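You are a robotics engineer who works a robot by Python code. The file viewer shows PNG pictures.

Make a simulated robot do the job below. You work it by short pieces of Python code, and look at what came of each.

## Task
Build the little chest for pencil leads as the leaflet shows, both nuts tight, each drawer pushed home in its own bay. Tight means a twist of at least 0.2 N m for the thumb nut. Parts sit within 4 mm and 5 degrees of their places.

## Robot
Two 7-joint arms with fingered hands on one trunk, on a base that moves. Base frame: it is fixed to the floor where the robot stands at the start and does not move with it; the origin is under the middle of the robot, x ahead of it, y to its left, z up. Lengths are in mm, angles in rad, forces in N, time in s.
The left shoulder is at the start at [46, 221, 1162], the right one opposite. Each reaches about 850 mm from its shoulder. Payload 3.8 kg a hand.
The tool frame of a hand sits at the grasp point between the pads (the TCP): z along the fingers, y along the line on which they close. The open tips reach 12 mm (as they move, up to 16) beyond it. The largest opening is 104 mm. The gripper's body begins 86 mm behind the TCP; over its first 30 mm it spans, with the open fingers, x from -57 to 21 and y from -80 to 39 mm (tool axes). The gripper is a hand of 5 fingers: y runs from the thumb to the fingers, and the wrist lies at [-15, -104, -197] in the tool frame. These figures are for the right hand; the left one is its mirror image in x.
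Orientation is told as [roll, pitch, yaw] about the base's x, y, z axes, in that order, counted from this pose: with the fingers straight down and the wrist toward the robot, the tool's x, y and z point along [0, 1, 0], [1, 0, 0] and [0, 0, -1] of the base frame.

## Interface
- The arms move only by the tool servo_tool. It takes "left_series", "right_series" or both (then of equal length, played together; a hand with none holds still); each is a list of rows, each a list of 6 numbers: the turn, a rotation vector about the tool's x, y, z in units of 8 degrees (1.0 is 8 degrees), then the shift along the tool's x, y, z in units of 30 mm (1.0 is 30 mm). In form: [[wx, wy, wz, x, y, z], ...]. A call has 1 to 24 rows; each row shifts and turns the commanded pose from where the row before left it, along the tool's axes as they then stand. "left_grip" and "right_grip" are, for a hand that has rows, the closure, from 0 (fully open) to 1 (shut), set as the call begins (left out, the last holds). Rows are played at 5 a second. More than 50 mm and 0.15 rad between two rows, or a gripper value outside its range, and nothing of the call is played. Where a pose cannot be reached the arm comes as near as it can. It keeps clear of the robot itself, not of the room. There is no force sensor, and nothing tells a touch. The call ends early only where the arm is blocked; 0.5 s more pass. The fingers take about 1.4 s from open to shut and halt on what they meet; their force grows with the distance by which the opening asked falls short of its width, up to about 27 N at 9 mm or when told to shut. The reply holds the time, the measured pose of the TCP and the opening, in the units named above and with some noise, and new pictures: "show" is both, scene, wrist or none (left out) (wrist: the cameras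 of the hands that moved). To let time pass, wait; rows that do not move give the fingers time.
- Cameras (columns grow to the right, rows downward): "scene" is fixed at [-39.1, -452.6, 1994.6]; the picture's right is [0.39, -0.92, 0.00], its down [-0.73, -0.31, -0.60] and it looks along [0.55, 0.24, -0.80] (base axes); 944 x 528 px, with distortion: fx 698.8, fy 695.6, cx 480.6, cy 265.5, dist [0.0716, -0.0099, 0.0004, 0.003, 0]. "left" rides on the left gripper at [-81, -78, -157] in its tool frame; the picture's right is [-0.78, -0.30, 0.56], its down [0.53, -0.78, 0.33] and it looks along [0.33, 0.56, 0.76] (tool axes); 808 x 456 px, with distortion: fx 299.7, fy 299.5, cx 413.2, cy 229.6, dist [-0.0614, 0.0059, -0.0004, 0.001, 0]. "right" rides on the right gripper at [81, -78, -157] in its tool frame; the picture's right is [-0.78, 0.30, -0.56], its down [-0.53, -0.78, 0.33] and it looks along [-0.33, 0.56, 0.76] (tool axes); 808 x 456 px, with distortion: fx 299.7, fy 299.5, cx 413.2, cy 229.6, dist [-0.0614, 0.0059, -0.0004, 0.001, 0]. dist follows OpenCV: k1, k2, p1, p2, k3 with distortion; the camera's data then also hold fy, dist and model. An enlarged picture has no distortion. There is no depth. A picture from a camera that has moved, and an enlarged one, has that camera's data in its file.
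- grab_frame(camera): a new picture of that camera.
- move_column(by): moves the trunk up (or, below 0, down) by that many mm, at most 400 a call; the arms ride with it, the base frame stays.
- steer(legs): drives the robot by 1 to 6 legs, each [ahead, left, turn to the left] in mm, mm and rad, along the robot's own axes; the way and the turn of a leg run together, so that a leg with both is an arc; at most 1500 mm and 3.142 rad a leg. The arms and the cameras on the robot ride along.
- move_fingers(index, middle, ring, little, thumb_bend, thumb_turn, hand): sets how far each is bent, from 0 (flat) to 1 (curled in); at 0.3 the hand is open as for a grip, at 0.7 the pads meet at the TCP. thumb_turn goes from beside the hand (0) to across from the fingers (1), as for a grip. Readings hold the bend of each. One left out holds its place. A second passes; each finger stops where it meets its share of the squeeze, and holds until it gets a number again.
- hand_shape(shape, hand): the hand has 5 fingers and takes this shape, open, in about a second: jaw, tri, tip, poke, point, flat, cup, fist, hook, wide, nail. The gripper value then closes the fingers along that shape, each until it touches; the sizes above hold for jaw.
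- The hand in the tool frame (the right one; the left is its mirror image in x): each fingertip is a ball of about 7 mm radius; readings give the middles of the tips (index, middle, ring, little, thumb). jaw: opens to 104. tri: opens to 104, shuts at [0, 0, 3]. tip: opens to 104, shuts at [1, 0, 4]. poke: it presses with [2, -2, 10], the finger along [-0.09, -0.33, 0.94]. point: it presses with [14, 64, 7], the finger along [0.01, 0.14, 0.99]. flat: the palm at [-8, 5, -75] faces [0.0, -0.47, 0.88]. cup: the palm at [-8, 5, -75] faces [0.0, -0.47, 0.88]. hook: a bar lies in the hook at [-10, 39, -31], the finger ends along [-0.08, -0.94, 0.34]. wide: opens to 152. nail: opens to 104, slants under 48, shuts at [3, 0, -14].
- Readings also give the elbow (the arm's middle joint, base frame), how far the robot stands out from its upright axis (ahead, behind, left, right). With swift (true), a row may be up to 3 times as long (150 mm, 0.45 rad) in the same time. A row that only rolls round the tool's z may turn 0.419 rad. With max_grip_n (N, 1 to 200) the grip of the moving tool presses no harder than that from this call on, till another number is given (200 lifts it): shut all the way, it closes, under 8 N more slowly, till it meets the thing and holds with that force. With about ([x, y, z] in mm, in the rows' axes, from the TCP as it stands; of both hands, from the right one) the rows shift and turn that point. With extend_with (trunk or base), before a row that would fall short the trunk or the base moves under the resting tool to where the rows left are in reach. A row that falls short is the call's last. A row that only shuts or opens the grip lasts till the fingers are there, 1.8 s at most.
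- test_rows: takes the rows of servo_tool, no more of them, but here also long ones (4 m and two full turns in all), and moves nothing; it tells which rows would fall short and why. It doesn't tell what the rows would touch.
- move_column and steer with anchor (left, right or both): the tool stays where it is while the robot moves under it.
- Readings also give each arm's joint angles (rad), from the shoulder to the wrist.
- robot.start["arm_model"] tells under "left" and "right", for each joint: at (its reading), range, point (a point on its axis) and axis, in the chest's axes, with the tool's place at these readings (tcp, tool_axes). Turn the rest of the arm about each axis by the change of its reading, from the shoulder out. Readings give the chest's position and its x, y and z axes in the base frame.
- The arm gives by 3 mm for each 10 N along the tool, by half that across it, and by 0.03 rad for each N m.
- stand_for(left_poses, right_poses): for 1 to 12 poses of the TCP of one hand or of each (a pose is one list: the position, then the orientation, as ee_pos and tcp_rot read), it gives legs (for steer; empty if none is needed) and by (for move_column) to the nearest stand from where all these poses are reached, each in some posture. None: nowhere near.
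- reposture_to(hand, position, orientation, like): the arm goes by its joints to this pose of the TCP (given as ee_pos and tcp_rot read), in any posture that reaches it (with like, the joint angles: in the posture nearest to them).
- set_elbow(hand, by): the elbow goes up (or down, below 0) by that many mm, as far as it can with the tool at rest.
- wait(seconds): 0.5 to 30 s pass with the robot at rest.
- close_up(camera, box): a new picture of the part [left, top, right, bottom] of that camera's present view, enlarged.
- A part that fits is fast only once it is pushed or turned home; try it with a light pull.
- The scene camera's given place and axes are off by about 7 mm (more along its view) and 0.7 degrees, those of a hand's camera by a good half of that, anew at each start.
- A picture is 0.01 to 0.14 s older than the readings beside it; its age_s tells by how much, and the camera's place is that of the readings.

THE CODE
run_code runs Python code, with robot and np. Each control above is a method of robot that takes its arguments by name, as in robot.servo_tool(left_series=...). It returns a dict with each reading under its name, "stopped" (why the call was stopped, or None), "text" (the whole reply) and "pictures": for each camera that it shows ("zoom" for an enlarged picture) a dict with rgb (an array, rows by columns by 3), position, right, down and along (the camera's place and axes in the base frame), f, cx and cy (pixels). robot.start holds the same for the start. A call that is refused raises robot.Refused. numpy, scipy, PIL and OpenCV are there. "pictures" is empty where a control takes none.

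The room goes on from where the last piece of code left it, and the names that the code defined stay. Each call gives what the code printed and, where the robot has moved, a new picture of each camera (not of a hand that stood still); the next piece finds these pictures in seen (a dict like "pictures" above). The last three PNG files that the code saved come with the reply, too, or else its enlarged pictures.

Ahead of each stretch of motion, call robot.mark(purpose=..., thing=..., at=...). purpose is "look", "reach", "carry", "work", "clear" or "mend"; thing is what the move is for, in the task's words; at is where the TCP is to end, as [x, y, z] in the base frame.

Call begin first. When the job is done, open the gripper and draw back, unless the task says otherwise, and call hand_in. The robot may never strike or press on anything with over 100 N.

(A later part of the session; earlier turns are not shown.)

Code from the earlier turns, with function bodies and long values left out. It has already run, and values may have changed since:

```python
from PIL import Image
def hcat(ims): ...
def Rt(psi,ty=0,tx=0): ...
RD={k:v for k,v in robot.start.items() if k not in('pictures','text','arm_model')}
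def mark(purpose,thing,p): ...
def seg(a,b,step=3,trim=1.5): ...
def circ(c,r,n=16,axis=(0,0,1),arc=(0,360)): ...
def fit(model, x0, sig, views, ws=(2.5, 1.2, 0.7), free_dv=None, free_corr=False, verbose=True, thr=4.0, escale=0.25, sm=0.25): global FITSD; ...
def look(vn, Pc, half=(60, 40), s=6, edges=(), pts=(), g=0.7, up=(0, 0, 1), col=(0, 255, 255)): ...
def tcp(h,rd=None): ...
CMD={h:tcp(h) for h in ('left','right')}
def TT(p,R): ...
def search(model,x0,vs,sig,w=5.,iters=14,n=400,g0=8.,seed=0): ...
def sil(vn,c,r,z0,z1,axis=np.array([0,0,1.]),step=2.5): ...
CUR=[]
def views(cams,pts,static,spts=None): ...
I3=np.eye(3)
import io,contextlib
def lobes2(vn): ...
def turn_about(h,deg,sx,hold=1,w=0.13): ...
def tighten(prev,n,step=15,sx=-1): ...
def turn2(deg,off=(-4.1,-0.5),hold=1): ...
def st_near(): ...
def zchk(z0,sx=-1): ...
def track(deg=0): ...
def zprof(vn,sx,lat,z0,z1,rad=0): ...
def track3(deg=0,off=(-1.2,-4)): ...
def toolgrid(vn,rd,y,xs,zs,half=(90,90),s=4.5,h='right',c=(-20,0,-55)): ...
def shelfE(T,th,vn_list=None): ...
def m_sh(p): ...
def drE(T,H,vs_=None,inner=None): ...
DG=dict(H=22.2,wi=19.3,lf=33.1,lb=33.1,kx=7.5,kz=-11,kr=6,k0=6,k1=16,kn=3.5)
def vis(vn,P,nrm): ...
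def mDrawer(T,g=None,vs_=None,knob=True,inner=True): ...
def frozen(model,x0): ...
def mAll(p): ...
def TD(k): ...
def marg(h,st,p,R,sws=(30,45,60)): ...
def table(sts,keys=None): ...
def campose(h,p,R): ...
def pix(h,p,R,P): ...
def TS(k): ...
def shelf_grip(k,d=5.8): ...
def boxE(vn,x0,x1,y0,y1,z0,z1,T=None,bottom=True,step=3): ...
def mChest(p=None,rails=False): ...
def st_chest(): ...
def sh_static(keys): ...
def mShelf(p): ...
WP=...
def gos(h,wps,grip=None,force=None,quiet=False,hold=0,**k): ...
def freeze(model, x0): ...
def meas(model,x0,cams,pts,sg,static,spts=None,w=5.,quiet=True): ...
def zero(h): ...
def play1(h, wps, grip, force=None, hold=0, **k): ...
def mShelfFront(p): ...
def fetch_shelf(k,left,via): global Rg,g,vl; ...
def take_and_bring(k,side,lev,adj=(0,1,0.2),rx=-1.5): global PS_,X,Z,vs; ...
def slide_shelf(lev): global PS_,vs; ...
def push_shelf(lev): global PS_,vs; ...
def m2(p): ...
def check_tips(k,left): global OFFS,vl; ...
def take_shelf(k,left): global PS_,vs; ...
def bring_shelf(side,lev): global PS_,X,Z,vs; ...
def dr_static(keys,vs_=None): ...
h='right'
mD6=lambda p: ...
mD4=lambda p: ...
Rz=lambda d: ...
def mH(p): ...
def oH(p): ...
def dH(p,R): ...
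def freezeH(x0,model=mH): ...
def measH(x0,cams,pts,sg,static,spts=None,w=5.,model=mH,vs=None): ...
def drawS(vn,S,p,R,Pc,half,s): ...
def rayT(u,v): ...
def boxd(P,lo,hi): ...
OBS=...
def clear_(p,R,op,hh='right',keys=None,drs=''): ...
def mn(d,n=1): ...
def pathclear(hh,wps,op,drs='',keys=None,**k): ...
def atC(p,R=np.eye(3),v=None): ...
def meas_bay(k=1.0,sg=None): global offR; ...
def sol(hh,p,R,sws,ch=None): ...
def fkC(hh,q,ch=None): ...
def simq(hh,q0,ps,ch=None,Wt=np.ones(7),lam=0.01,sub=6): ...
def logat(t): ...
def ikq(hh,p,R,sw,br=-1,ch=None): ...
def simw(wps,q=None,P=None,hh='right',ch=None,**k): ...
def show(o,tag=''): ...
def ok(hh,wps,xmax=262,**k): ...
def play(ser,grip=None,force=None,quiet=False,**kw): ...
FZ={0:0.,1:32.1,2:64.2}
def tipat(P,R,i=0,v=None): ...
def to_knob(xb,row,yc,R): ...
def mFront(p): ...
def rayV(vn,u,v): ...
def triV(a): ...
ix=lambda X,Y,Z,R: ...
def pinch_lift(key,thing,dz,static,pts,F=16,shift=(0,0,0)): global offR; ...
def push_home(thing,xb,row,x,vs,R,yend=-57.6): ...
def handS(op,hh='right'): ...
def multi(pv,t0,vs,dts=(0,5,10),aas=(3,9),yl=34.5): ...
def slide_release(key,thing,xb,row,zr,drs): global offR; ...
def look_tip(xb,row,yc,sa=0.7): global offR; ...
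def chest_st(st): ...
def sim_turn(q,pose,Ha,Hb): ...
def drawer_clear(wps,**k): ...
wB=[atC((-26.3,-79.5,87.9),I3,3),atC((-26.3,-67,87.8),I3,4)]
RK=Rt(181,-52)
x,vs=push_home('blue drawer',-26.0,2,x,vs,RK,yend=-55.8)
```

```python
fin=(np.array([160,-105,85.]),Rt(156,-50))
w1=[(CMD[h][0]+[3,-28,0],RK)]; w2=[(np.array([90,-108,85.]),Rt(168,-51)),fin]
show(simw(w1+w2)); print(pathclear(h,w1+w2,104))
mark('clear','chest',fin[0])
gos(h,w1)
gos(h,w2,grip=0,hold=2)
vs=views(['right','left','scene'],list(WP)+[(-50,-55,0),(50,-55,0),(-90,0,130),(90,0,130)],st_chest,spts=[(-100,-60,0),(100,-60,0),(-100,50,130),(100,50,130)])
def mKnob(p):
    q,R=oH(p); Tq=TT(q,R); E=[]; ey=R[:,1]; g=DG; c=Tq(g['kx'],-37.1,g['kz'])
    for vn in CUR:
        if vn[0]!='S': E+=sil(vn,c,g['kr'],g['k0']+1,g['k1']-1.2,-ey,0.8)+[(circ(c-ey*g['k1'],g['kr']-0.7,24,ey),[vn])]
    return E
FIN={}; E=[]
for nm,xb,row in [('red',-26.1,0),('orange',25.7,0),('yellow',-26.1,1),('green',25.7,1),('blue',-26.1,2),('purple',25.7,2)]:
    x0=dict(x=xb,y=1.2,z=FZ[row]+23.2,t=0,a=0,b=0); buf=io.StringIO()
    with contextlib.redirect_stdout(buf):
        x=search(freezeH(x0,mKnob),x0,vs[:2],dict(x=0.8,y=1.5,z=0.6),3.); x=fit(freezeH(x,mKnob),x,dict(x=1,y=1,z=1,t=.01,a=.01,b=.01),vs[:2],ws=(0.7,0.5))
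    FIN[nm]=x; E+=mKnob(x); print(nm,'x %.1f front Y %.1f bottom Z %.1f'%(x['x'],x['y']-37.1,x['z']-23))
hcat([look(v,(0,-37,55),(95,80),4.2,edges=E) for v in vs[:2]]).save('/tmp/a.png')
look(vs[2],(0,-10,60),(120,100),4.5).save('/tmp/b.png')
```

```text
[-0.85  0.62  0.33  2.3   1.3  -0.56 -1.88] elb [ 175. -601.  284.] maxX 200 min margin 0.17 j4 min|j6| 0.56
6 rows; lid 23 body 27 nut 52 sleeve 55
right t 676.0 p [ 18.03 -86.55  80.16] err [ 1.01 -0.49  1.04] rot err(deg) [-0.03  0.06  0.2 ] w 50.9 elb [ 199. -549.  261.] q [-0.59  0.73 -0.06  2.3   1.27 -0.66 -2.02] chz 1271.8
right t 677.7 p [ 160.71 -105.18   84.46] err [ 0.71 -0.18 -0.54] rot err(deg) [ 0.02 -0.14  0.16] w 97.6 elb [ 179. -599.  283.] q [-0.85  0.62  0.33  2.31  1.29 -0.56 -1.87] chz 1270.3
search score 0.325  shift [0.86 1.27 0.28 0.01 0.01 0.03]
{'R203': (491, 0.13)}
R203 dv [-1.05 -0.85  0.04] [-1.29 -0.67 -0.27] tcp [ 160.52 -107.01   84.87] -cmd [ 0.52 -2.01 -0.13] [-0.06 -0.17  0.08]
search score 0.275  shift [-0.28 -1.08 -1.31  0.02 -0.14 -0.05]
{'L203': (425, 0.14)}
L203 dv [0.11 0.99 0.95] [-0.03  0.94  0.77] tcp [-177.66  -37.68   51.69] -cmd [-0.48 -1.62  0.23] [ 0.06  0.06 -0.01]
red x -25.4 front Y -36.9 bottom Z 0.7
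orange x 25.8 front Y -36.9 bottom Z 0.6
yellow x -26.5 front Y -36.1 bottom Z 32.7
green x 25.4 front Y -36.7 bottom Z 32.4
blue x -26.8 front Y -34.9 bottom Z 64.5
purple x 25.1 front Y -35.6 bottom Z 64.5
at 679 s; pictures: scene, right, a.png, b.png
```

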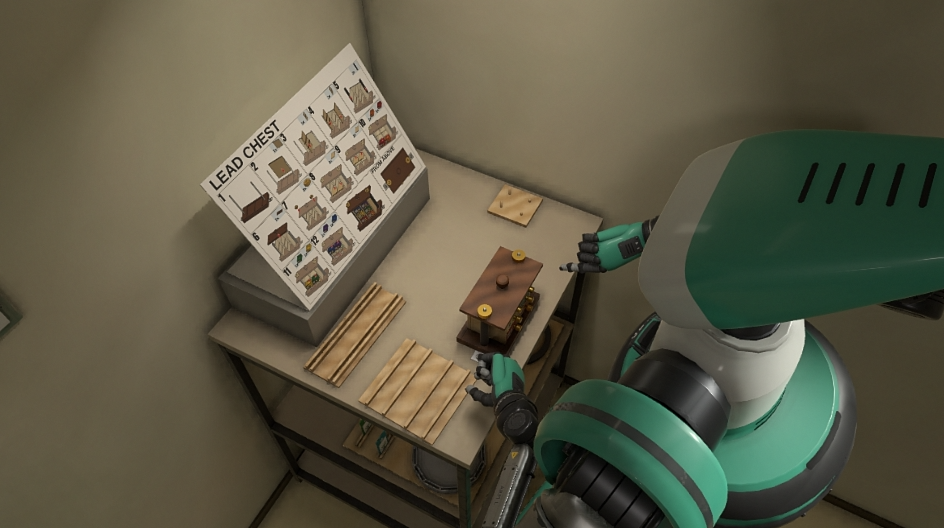

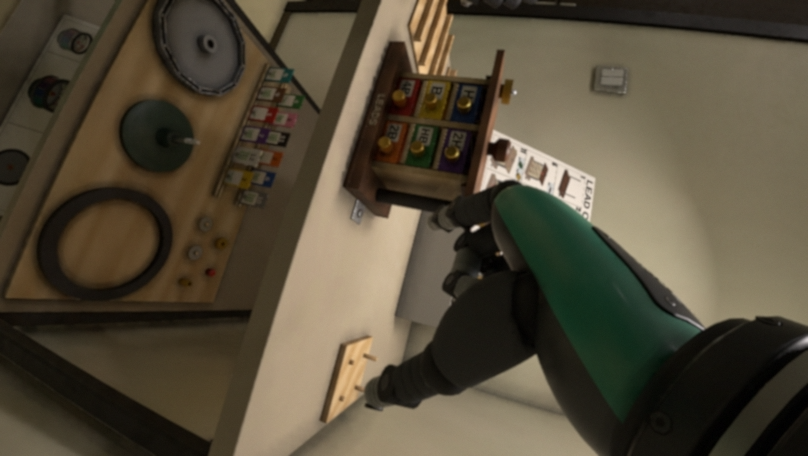

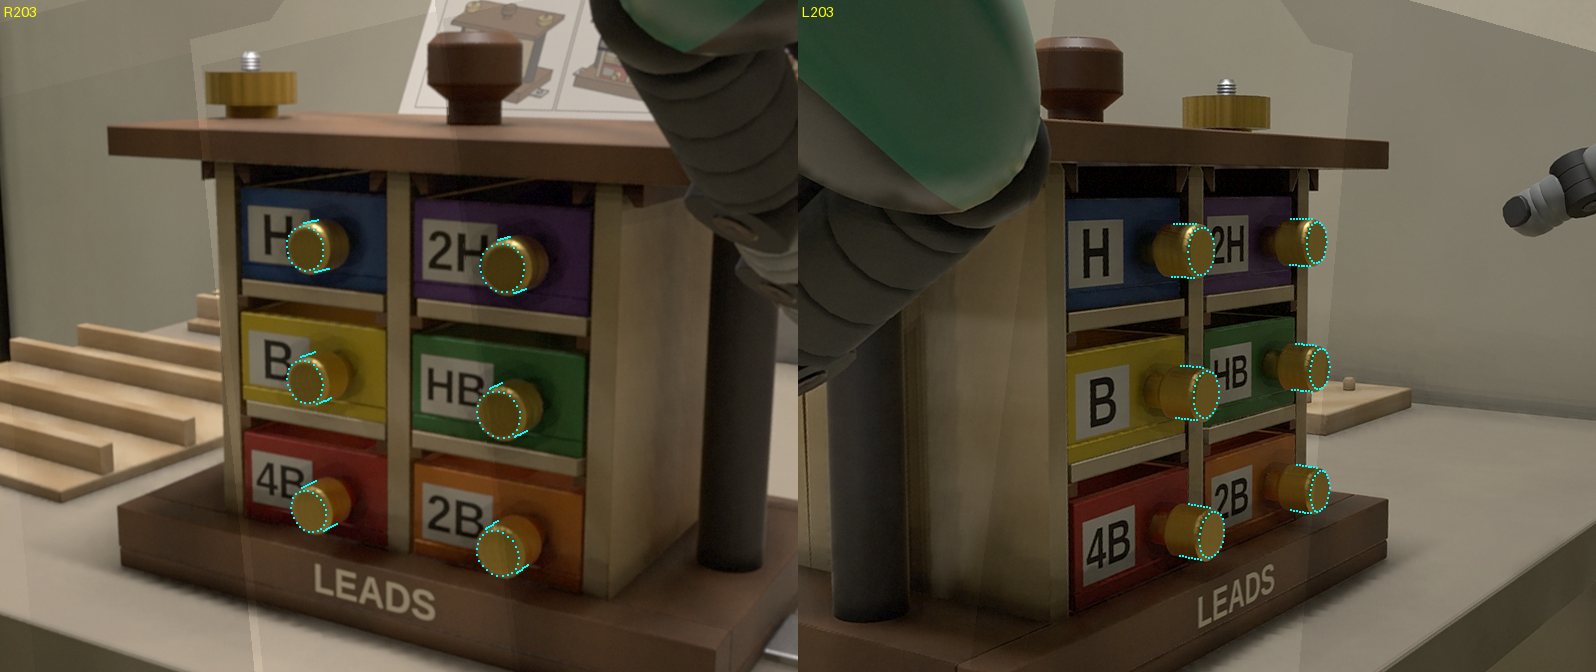

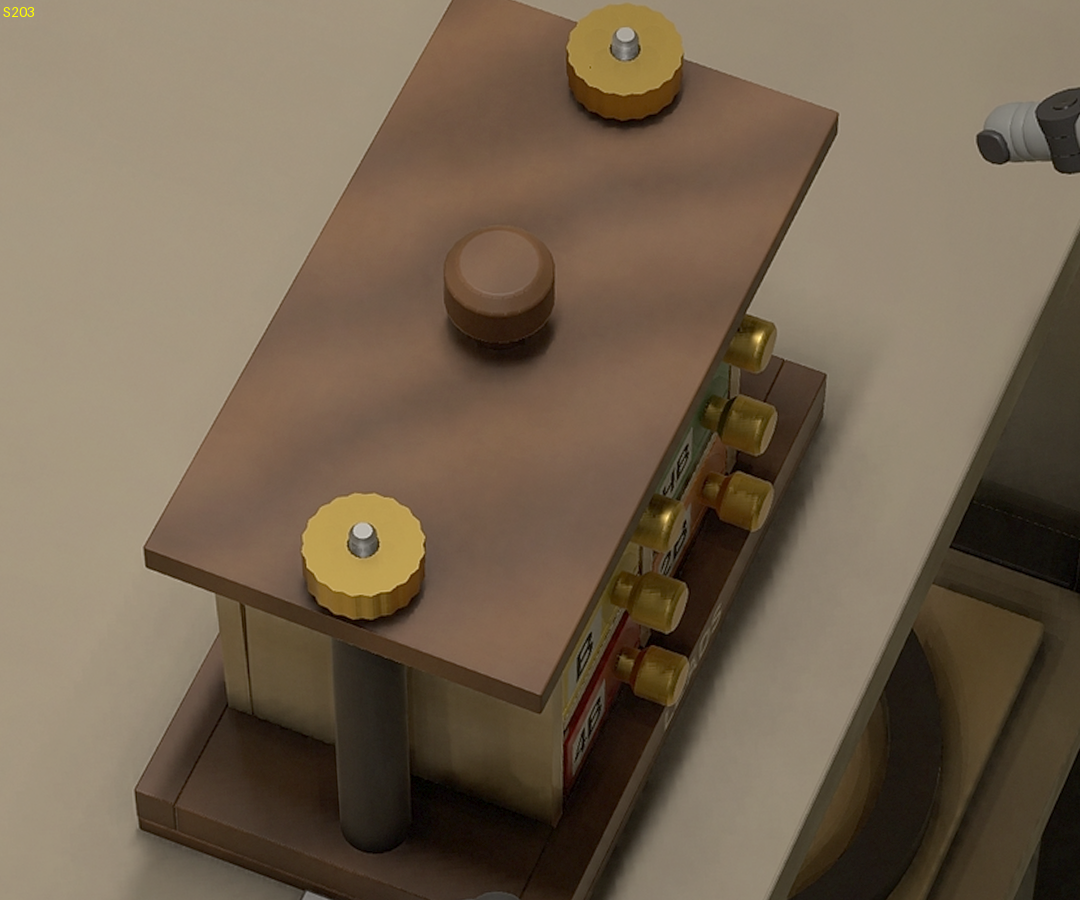

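```python
E=[seg((-55,yy,0),(-55,yy,95),3) for yy in (37.3,43.3)]
a=look(vs[2],(-55,40,35),(30,35),14,edges=E)
z=robot.close_up(camera='scene',box=[335,175,400,240]); b=Image.fromarray(z['pictures']['zoom']['rgb'])
hcat([a,b.crop((200,0,760,528))]).save('/tmp/a.png')
def mBack(p):
    f=lambda y,z: (p['x'],y+p['y']+p['l']*z/95,z)
    return [(seg(f(yy,2),f(yy,70),2),None) for yy in (37.3,43.3)]
x=search(mBack,dict(x=-55,y=0,l=0),[vs[2]],dict(y=1,l=2.5),4.); print(x)
print(fit(mBack,x,dict(x=0.01,y=1,l=2),[vs[2]],ws=(0.8,0.5)))
```

```text
search score 0.325  shift [0.63 1.95]
{'x': -55, 'y': np.float64(0.6258966861721312), 'l': np.float64(1.9458736134338963)}
{'S203': (46, 0.02)}
{'x': -55.0, 'y': 0.62, 'l': 1.92}
at 681 s; pictures: a.png
```

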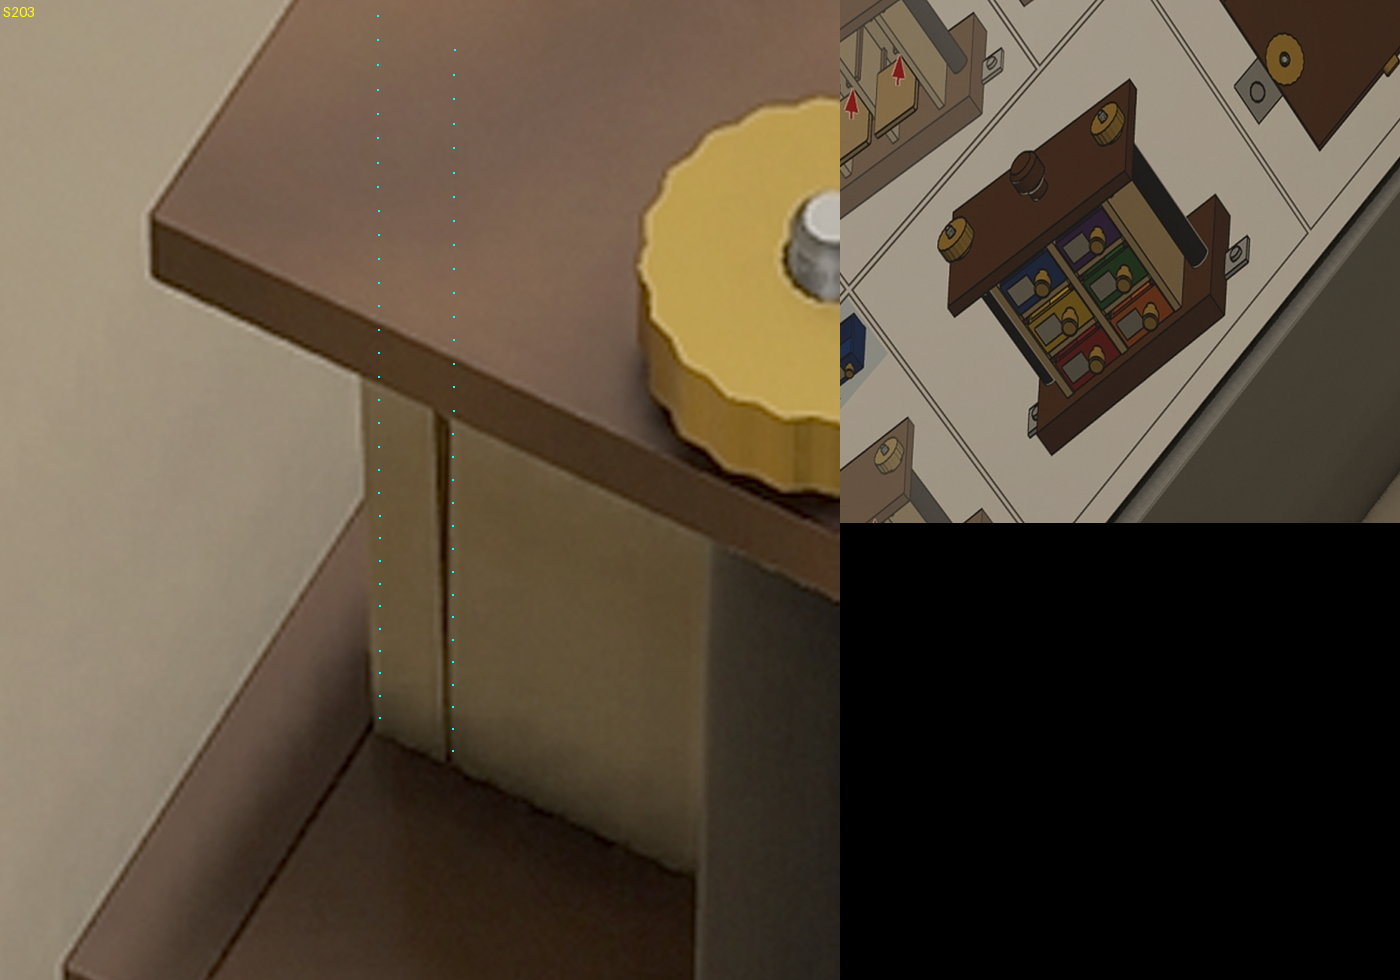

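```python
CMD['left']=tcp('left'); wl=[(np.array([-245,-50,100.]),CMD['left'][1])]
print(ok('left',wl), pathclear('left',wl,104))
mark('clear','chest',wl[0][0])
gos('left',wl,grip=0,hold=3)
vs=views(['right','scene'],list(WP)+[(-50,-55,0),(50,-55,0),(-90,0,130),(90,0,130)],st_chest,spts=[(-100,-60,0),(100,-60,0),(-100,50,130),(100,50,130)])
print(fit(mBack,dict(x=-55,y=0.6,l=1.9),dict(x=0.01,y=1,l=2),[vs[1]],ws=(0.8,0.5)))
E=[]
for nm,x0 in FIN.items():
    x=fit(freezeH(x0,mKnob),x0,dict(x=0.01,y=1,z=0.5,t=.01,a=.01,b=.01),vs[:1],ws=(0.7,0.5),verbose=False); E+=mKnob(x); print(nm,'front Y %.1f'%(x['y']-37.1))
print(RD['left_gripper_width'],RD['right_gripper_width'])
look(vs[0],(0,-37,55),(100,85),4.5).save('/tmp/a.png')
```

```text
True 4 rows; lid 46 base 69 body 69 table 70
left t 684.7 p [-245.33  -47.27  100.16] err [-0.33  2.73  0.16] rot err(deg) [-0.11 -0.06 -0.12] w 90.5 elb [-657. -232.  344.] q [ 0.08  1.28 -1.07  2.51 -0.5  -0.7   0.21] chz 1270.3
search score 0.334  shift [ 0.95  1.04  0.27  0.02 -0.01  0.03]
{'R204': (504, 0.14)}
R204 dv [-0.93 -1.    0.14] [-1.15 -0.99 -0.25] tcp [ 160.45 -107.15   85.01] -cmd [ 0.45 -2.15  0.01] [-0.05 -0.21  0.12]
{'S204': (49, 0.05)}
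{'x': -55.0, 'y': 0.59, 'l': 2.04}
red front Y -36.8
orange front Y -36.9
yellow front Y -35.9
green front Y -37.0
blue front Y -35.0
purple front Y -35.8
90.5 97.6
at 686 s; pictures: scene, left, a.png
```

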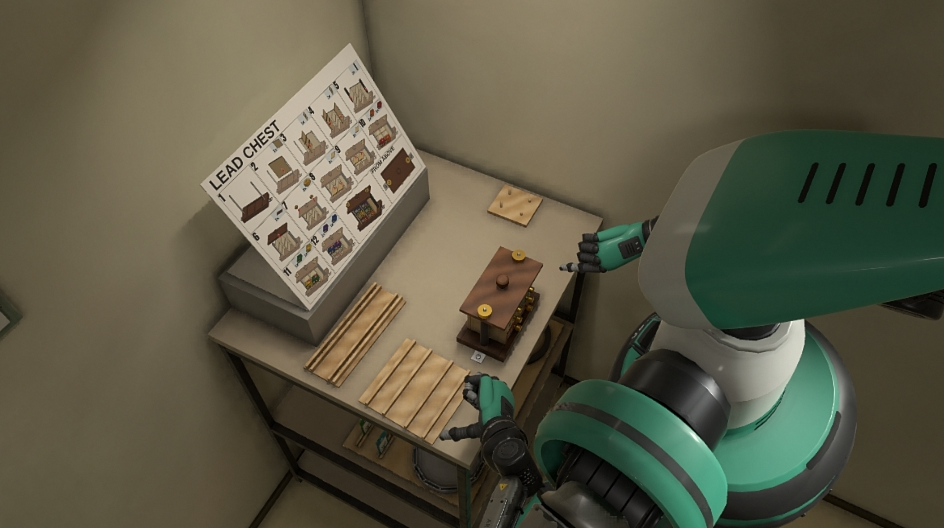

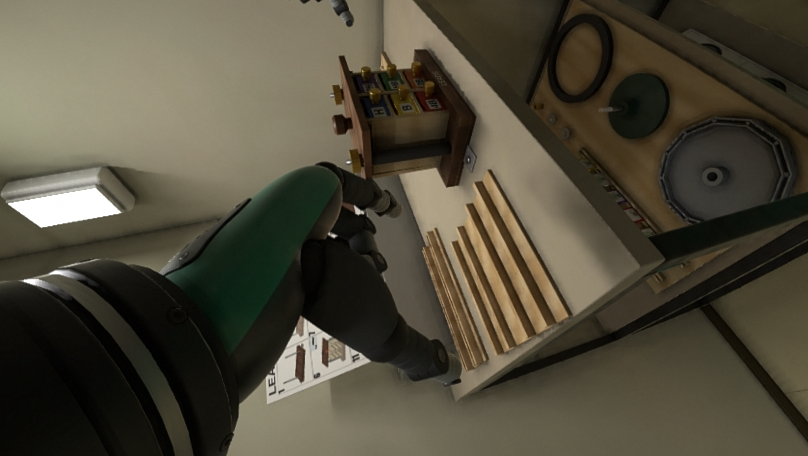

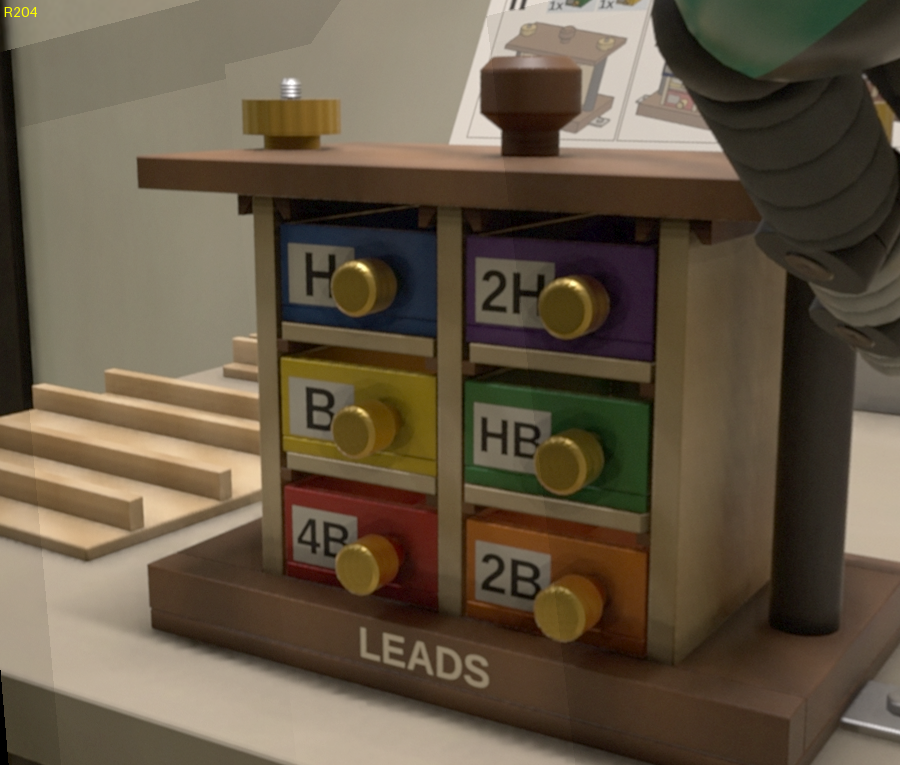

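Request:
hand_in()

```text
Handed in.
```

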